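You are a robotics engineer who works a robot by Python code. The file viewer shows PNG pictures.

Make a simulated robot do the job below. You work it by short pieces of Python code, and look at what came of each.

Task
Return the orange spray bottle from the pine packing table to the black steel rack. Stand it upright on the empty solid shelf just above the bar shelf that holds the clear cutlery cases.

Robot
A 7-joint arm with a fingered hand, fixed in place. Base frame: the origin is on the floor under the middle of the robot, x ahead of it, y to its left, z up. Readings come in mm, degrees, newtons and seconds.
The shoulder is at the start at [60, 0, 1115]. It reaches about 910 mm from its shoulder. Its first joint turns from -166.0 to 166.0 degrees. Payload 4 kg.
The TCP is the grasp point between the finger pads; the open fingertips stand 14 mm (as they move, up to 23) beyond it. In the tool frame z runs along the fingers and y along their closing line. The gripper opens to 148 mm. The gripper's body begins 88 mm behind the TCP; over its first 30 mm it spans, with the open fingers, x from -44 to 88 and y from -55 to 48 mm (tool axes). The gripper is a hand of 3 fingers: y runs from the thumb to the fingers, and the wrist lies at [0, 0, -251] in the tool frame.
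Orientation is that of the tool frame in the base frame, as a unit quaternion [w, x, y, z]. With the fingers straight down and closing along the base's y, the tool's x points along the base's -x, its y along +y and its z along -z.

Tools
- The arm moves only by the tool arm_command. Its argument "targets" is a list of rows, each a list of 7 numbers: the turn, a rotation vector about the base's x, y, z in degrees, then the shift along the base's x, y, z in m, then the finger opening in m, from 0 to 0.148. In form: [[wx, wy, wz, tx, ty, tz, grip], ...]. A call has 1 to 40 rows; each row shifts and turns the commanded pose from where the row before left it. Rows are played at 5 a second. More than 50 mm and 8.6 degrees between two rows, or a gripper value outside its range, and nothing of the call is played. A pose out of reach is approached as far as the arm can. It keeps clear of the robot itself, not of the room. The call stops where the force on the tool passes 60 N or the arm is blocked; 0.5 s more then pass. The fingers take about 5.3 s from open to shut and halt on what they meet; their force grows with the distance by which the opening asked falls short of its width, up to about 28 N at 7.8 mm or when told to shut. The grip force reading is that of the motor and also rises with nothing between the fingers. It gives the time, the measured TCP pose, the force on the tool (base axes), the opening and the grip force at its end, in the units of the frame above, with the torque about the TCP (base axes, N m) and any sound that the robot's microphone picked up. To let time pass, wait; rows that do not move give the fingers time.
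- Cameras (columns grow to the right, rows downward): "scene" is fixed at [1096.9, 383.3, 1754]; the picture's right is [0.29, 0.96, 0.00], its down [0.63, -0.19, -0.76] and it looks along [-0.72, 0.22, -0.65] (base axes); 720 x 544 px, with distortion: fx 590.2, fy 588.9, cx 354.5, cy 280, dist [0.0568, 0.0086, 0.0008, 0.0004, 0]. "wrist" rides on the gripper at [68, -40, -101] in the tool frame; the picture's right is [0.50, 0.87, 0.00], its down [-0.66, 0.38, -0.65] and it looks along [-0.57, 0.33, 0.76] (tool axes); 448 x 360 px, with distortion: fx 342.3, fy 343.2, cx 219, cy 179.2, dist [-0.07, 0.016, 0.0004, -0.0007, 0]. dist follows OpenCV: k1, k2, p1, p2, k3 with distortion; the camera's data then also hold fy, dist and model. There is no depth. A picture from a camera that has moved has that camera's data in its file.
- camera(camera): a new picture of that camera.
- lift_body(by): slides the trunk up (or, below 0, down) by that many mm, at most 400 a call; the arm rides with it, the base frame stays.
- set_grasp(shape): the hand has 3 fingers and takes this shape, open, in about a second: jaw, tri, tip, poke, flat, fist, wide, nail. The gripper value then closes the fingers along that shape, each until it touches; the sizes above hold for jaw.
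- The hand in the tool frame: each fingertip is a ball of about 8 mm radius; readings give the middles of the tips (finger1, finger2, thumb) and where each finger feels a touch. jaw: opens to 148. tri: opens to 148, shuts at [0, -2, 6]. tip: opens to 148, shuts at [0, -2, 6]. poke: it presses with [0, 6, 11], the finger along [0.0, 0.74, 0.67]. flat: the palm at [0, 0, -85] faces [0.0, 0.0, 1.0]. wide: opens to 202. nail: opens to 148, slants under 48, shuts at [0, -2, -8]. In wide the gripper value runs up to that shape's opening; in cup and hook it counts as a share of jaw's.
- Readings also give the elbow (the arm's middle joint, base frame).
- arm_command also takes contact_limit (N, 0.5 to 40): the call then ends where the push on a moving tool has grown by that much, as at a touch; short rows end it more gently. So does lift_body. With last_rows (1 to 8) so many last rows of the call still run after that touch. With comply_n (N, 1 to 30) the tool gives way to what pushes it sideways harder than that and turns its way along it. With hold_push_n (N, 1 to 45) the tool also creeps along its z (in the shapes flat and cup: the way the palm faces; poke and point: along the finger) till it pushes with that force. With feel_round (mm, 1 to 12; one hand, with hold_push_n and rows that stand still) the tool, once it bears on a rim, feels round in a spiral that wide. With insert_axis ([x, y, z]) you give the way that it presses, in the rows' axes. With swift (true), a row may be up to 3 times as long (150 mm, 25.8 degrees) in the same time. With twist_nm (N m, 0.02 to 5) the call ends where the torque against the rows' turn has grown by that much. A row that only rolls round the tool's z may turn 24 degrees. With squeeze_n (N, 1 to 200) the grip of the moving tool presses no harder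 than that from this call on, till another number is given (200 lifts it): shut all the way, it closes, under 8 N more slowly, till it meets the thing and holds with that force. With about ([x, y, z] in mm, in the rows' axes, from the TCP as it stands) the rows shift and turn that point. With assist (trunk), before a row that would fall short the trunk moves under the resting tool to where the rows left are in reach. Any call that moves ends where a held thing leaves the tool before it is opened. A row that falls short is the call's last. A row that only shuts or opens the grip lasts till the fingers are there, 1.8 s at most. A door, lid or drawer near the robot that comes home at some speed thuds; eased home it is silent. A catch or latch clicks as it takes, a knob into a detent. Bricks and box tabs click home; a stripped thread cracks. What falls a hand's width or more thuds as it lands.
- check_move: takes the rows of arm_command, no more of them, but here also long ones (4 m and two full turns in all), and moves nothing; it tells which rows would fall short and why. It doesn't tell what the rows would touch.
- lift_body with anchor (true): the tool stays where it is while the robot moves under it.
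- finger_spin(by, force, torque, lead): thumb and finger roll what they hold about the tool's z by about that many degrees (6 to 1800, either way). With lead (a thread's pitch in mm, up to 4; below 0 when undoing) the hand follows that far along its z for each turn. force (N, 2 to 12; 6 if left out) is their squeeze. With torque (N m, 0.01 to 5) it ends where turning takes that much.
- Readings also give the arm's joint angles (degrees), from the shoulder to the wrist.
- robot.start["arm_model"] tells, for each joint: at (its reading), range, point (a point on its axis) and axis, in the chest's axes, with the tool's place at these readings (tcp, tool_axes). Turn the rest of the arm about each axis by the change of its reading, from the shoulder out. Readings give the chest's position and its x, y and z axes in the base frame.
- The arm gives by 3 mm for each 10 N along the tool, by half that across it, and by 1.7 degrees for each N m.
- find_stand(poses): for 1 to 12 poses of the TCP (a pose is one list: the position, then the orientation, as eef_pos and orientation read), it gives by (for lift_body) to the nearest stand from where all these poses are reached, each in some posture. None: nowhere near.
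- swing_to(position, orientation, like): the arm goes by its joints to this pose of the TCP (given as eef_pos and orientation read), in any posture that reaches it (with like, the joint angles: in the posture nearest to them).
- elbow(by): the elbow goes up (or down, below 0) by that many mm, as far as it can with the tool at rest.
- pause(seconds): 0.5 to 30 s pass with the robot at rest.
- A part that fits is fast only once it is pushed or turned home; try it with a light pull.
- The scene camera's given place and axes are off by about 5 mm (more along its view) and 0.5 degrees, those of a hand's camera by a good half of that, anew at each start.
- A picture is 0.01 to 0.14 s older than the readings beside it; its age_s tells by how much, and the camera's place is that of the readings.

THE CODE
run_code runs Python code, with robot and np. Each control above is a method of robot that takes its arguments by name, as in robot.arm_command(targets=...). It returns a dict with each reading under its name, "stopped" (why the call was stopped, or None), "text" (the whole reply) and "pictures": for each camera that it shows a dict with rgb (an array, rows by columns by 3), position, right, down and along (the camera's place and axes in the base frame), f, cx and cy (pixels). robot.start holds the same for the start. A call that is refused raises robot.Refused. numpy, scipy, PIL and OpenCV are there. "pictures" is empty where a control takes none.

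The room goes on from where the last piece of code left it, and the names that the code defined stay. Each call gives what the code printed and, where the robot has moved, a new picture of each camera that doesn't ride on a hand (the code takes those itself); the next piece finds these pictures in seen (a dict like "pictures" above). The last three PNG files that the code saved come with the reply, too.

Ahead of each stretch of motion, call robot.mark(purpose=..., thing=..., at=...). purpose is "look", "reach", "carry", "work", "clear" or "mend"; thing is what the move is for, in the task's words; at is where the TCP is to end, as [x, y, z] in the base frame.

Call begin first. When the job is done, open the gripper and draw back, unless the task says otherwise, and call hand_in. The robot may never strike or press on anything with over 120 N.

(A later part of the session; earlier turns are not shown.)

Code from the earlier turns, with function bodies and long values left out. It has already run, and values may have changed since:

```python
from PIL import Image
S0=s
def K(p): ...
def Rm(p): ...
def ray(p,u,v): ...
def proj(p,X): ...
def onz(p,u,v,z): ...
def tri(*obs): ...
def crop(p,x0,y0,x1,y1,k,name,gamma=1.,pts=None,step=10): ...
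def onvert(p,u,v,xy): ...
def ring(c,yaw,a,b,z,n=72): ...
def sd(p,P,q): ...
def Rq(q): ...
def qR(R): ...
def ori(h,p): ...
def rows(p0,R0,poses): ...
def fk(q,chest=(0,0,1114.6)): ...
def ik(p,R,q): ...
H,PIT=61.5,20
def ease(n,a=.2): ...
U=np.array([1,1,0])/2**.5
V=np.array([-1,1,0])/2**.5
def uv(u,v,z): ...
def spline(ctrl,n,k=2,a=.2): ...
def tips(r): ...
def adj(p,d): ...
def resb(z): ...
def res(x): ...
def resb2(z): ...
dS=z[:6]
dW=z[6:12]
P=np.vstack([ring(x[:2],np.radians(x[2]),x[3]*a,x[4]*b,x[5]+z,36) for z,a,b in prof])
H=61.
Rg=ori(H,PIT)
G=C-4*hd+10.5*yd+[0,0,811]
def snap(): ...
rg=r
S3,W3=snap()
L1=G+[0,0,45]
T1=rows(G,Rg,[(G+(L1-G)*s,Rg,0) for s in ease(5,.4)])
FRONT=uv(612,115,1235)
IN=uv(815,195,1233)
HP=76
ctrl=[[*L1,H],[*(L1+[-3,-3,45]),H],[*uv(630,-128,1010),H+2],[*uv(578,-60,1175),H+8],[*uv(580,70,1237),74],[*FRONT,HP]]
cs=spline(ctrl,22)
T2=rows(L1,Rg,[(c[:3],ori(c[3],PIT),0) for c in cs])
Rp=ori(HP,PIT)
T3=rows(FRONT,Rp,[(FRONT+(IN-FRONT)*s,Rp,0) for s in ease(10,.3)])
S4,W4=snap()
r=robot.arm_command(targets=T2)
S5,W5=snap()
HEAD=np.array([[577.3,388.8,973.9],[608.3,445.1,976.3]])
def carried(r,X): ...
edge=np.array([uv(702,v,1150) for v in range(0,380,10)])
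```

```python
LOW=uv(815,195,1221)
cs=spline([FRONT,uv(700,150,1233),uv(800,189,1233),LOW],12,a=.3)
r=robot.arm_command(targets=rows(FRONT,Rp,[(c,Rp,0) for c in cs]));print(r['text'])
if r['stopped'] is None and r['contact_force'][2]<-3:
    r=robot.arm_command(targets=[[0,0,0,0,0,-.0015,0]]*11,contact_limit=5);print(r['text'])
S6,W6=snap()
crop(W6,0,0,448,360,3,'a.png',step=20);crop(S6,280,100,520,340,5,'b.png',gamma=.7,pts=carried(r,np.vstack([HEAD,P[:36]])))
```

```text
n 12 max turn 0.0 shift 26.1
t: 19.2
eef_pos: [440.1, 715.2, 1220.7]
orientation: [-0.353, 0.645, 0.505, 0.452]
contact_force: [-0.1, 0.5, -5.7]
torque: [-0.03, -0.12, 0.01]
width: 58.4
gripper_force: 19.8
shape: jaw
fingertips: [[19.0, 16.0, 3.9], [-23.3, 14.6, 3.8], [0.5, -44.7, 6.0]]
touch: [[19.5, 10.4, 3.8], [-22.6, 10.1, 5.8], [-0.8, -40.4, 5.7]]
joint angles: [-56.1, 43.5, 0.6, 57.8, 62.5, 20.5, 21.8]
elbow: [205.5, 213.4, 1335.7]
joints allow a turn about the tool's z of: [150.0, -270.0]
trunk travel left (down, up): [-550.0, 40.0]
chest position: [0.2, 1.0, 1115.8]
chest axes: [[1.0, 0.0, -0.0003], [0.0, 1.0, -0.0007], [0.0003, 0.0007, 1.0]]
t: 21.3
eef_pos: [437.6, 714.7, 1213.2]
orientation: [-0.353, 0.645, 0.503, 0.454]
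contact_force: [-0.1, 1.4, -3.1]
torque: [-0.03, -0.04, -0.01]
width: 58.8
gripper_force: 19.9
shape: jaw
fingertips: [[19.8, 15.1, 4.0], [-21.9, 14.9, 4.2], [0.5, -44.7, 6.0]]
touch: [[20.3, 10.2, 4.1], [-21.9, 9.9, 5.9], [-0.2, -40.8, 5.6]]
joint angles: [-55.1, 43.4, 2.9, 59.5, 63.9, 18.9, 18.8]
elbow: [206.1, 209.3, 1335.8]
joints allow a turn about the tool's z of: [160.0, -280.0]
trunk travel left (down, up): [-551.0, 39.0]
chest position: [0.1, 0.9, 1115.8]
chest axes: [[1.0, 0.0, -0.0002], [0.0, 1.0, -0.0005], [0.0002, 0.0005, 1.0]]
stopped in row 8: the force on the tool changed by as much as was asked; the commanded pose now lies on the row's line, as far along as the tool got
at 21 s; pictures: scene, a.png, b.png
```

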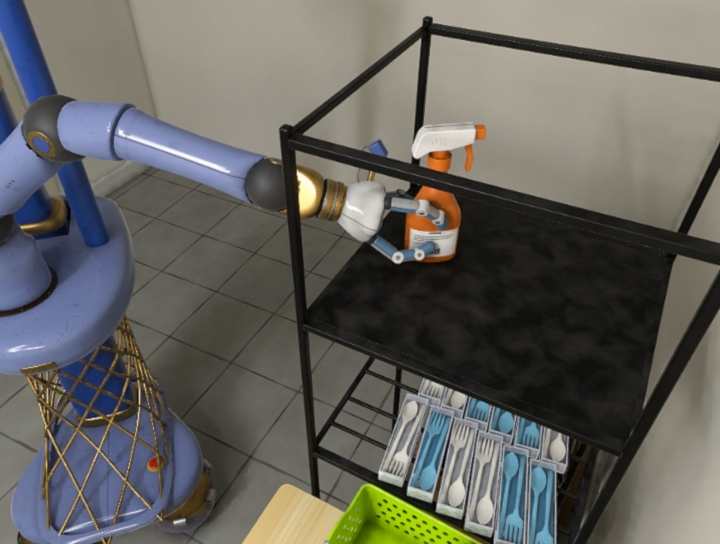

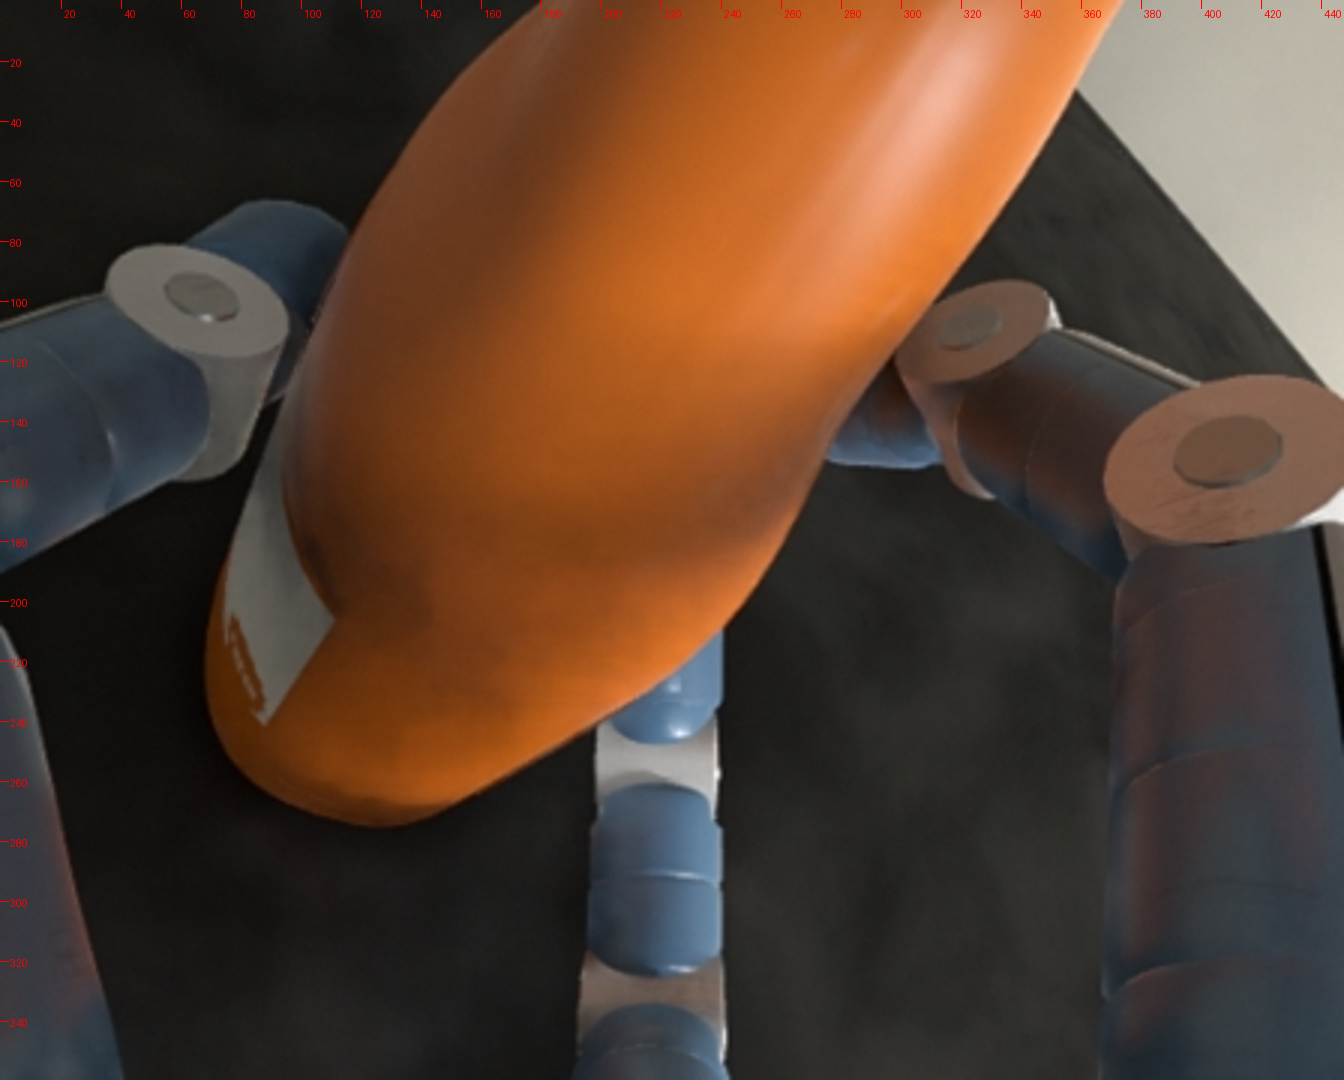

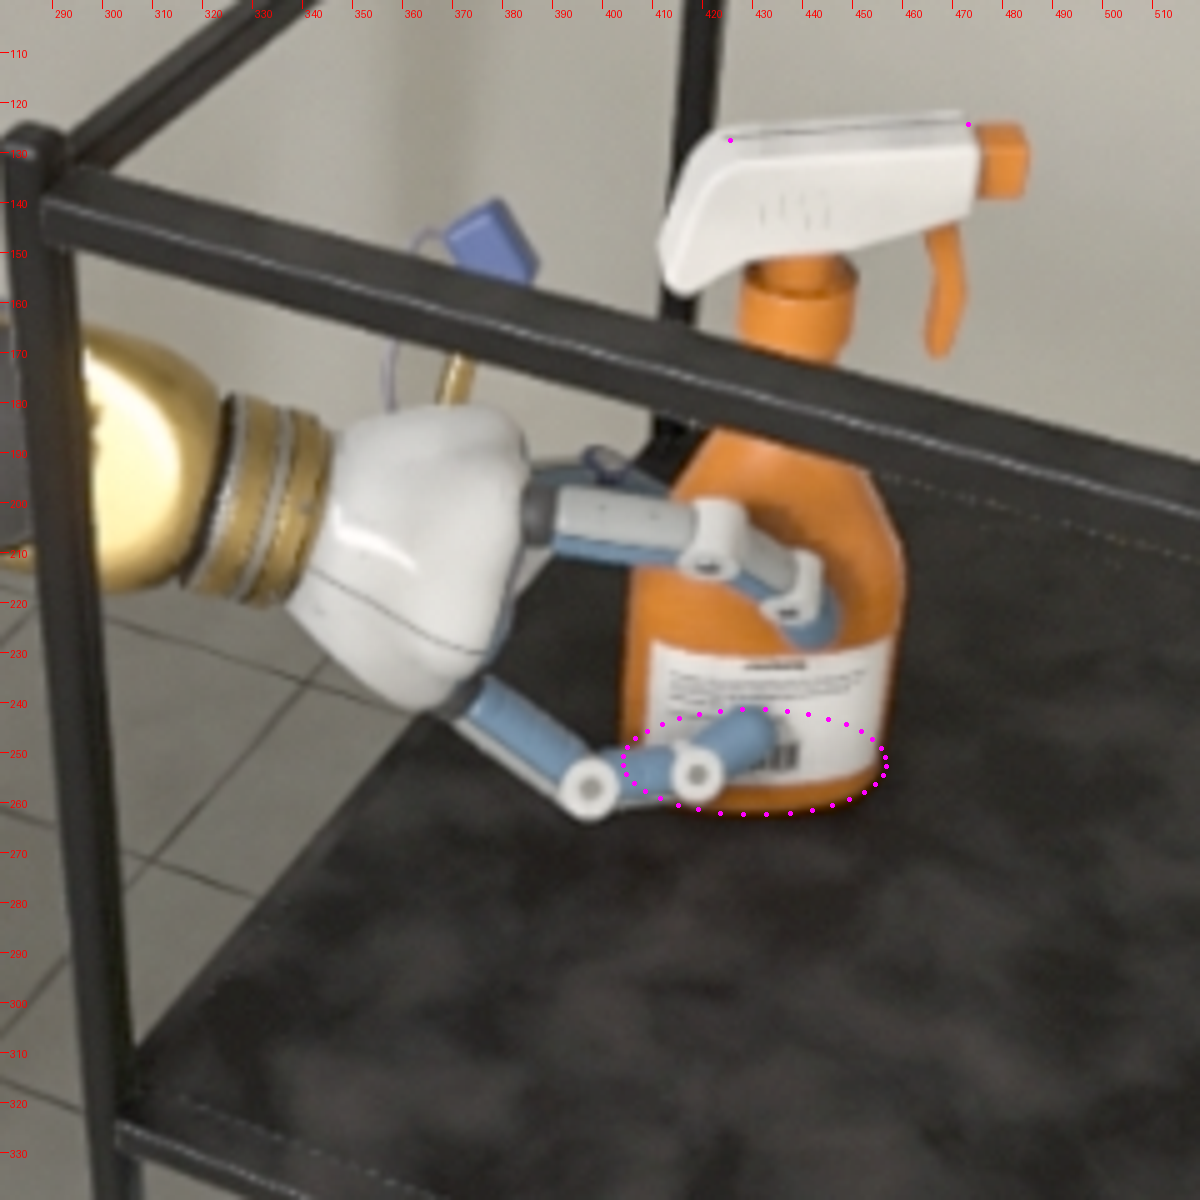

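```python
pp=np.array(r['eef_pos']);hp=np.array([np.cos(np.radians(HP)),np.sin(np.radians(HP)),0]);OUT=pp-235*hp+[0,0,42]
robot.mark(purpose='clear',thing='orange spray bottle',at=[float(a) for a in OUT])
r=robot.arm_command(targets=[[0,0,0,0,0,-.001,0],[0,0,0,0,0,0,.094]]);print(r['text']);print(tips(r))
S7,W7=snap()
crop(W7,0,0,448,360,3,'a.png',step=20);crop(S7,280,100,520,340,5,'b.png',gamma=.7,pts=carried(r,np.vstack([HEAD,P[:36]])));r7=r
```

```text
t: 23.1
eef_pos: [439.1, 714.7, 1213.0]
orientation: [-0.354, 0.645, 0.503, 0.453]
contact_force: [-0.1, 0.3, 0.4]
torque: [-0.01, 0.01, 0.02]
width: 95.2
gripper_force: 0.1
shape: jaw
fingertips: [[47.1, 28.2, 6.0], [-46.9, 26.4, 5.8], [0.1, -56.5, 6.1]]
joint angles: [-54.9, 43.6, 3.1, 59.3, 64.0, 18.9, 18.6]
elbow: [210.0, 211.7, 1332.6]
joints allow a turn about the tool's z of: [160.0, -280.0]
trunk travel left (down, up): [-551.0, 39.0]
chest position: [0.0, 0.5, 1115.8]
chest axes: [[1.0, 0.0, 0.0], [0.0, 1.0, -0.0002], [0.0, 0.0002, 1.0]]
[[ 471.7  728.8 1255.3]
 [ 462.1  698.2 1166.9]
 [ 385.7  734.  1211.1]]
at 23 s; pictures: scene, a.png, b.png
```

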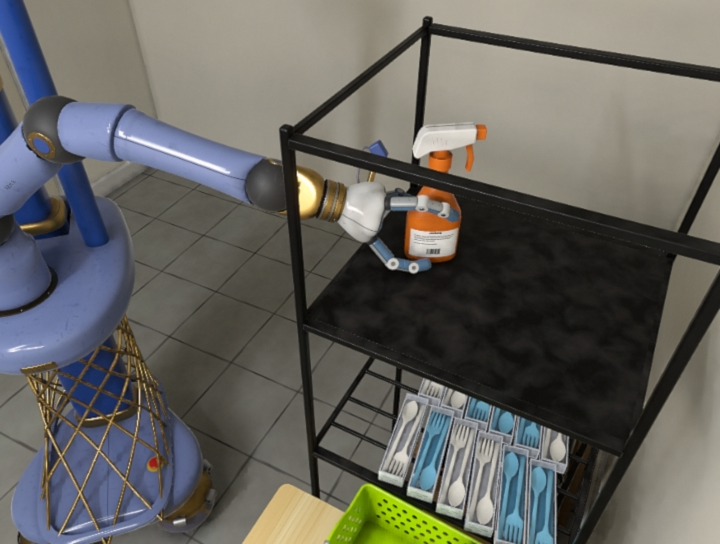

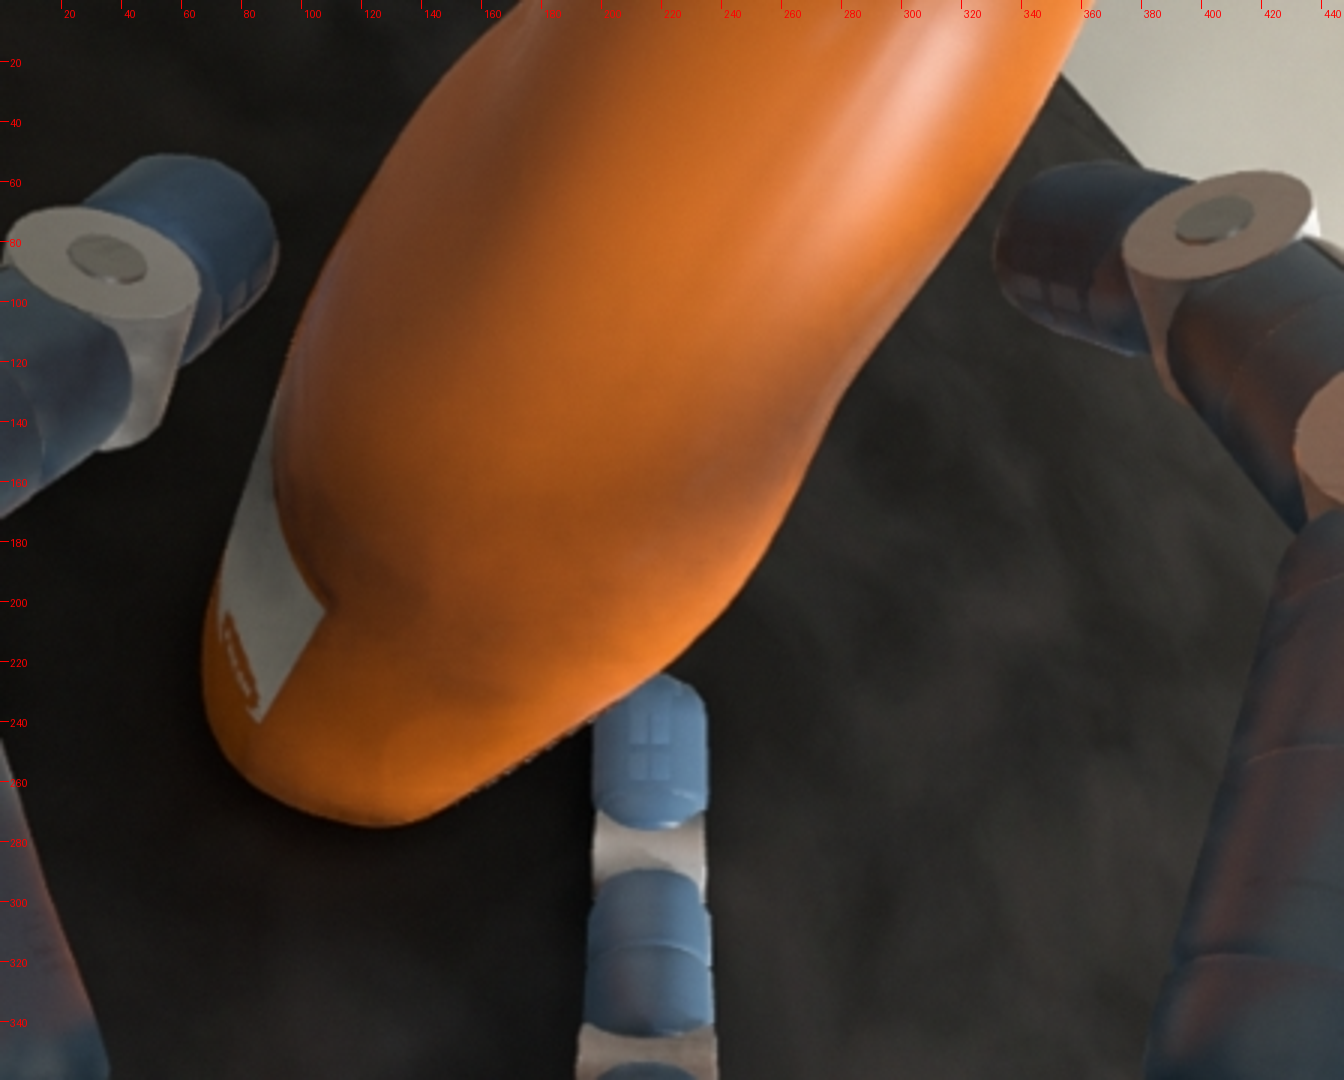

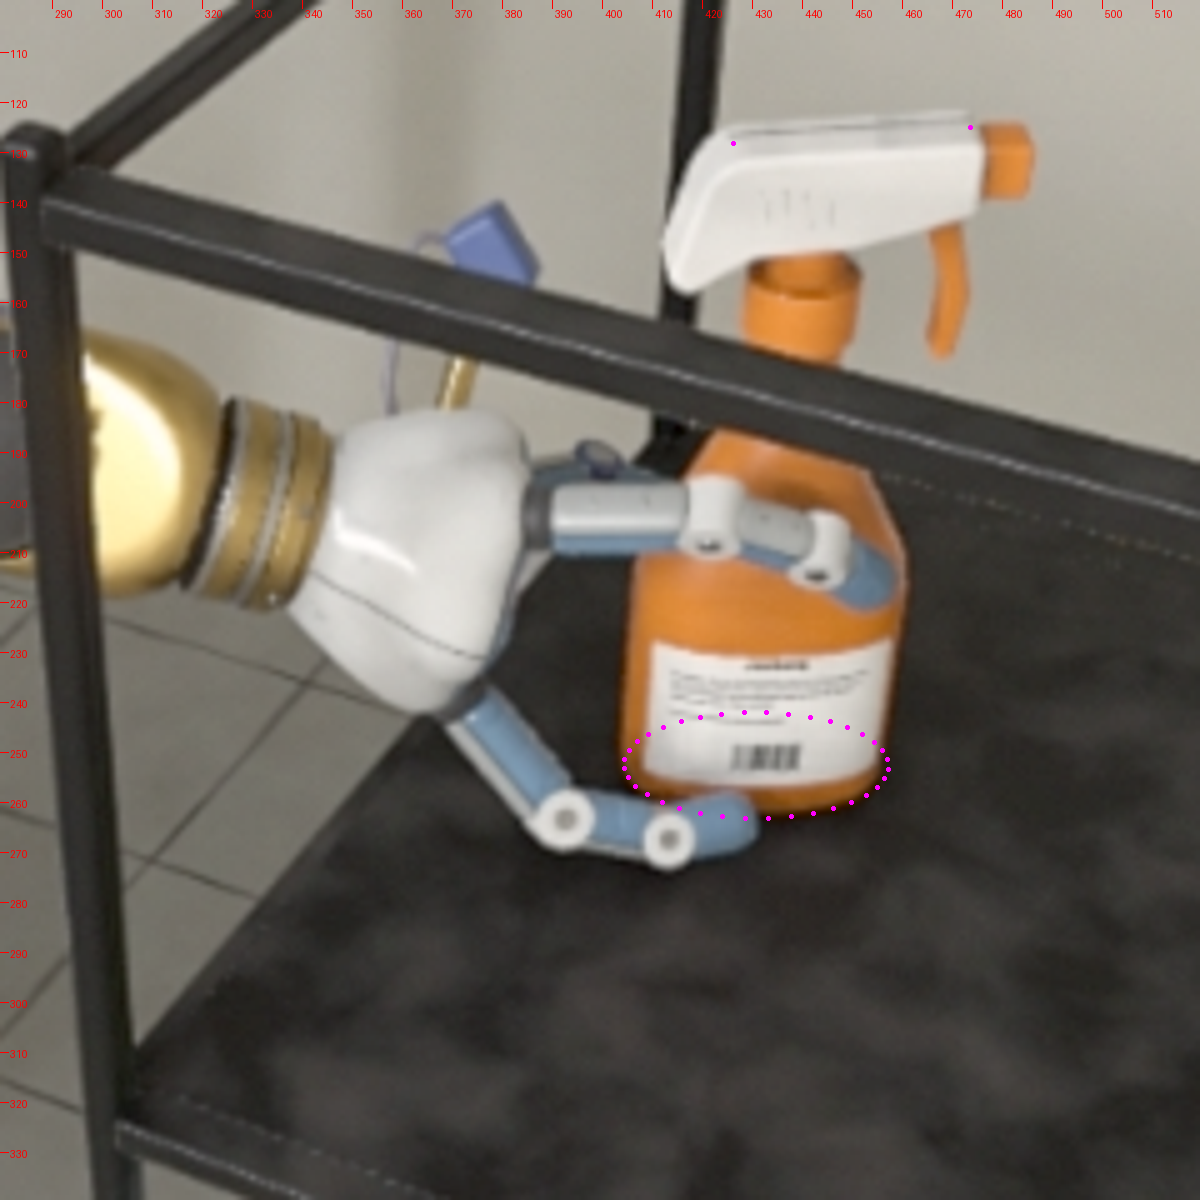

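```python
cs=spline([[*pp,.094],[*(pp-60*hp+[0,0,22]),.108],[*(pp-125*hp+[0,0,42]),.122],[*OUT,.148]],13,a=.35)
T=rows(pp,Rp,[(c[:3],Rp,min(.148,c[3])) for c in cs])
ck=robot.check_move(targets=T)['text'];print(ck)
if 'every row is in reach' in ck:
    r=robot.arm_command(targets=T);print(r['text'])
S8,W8=snap()
crop(W8,0,0,448,360,2,'a.png',step=40);crop(S8,280,100,520,340,4,'b.png',gamma=.7,pts=carried(r7,np.vstack([HEAD,P[:36]])))
Image.fromarray(np.vstack([S0['rgb'][360:,220:620],S8['rgb'][360:,220:620]])).resize((1000,920),Image.BICUBIC).save('c.png')
```

```text
n 13 max turn 0.0 shift 28.4
every row is in reach
fingertips at the last pose, as now bent (base frame): [[414.0, 500.0, 1297.0], [406.0, 469.0, 1209.0], [329.0, 505.0, 1253.0]]
t: 26.0
eef_pos: [381.8, 484.4, 1253.3]
orientation: [-0.353, 0.646, 0.504, 0.452]
contact_force: [-0.7, 0.0, -0.7]
torque: [-0.03, 0.01, 0.0]
width: 147.6
gripper_force: 0.1
shape: jaw
fingertips: [[70.4, 40.7, 5.8], [-70.4, 41.1, 5.9], [-0.4, -82.5, 6.1]]
joint angles: [-25.8, 4.4, 19.2, 111.7, 94.0, 28.3, -17.7]
elbow: [107.8, 36.1, 1449.1]
joints allow a turn about the tool's z of: [190.0, -150.0]
trunk travel left (down, up): [-551.0, 39.0]
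chest position: [-0.7, 0.3, 1116.3]
chest axes: [[1.0, 0.0, 0.0], [0.0, 1.0, -0.0001], [0.0, 0.0001, 1.0]]
at 26 s; pictures: scene, a.png, b.png, c.png
```

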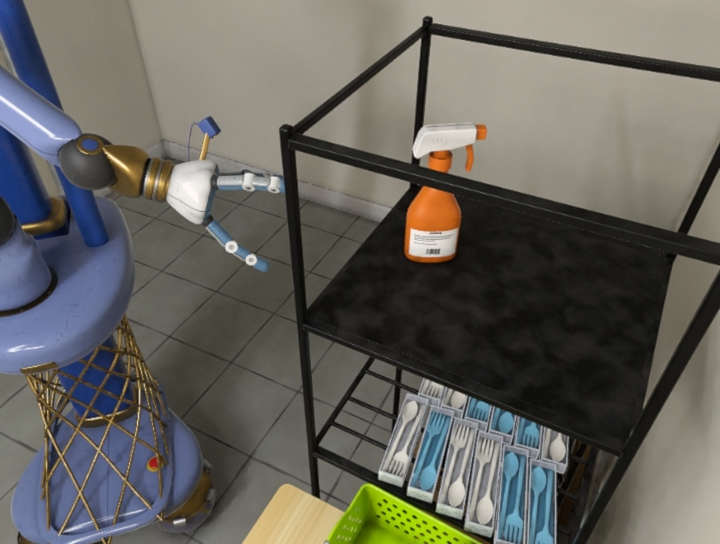

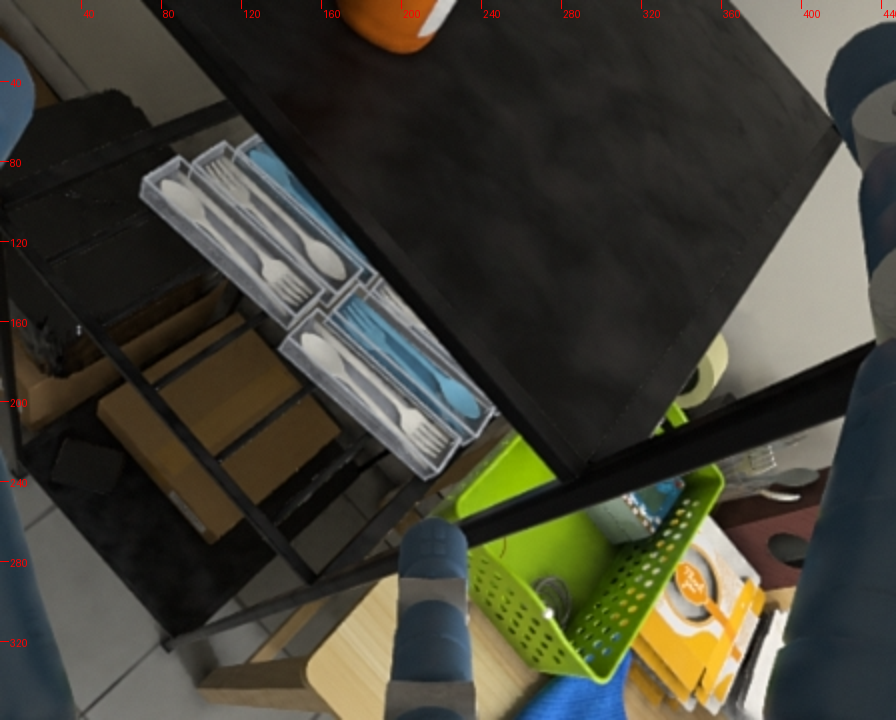

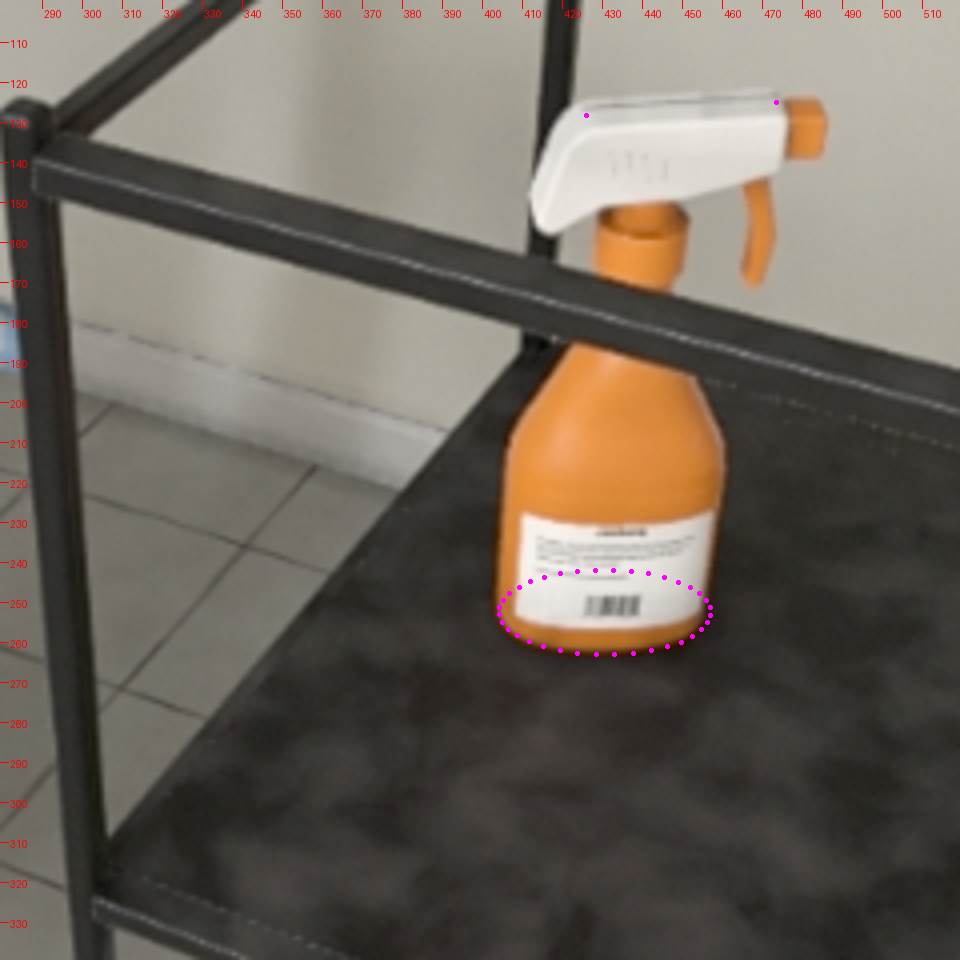

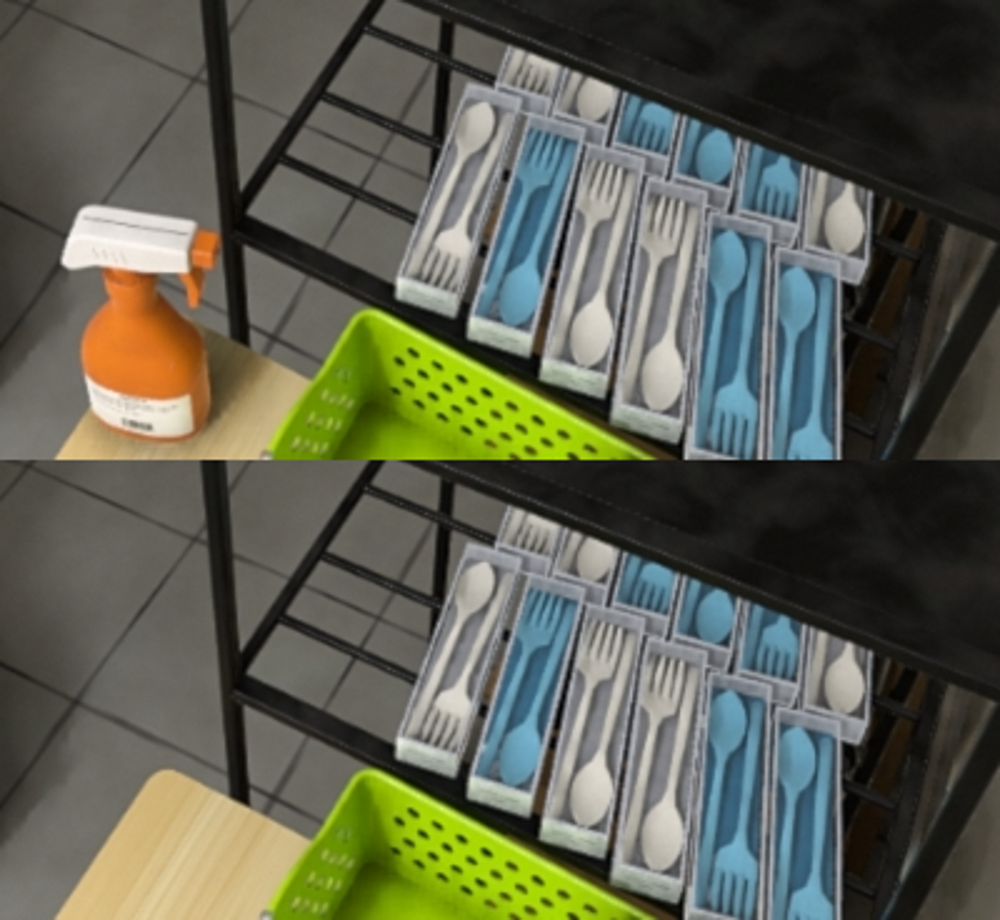

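Request:
hand_in()

```text
Handed in.
```

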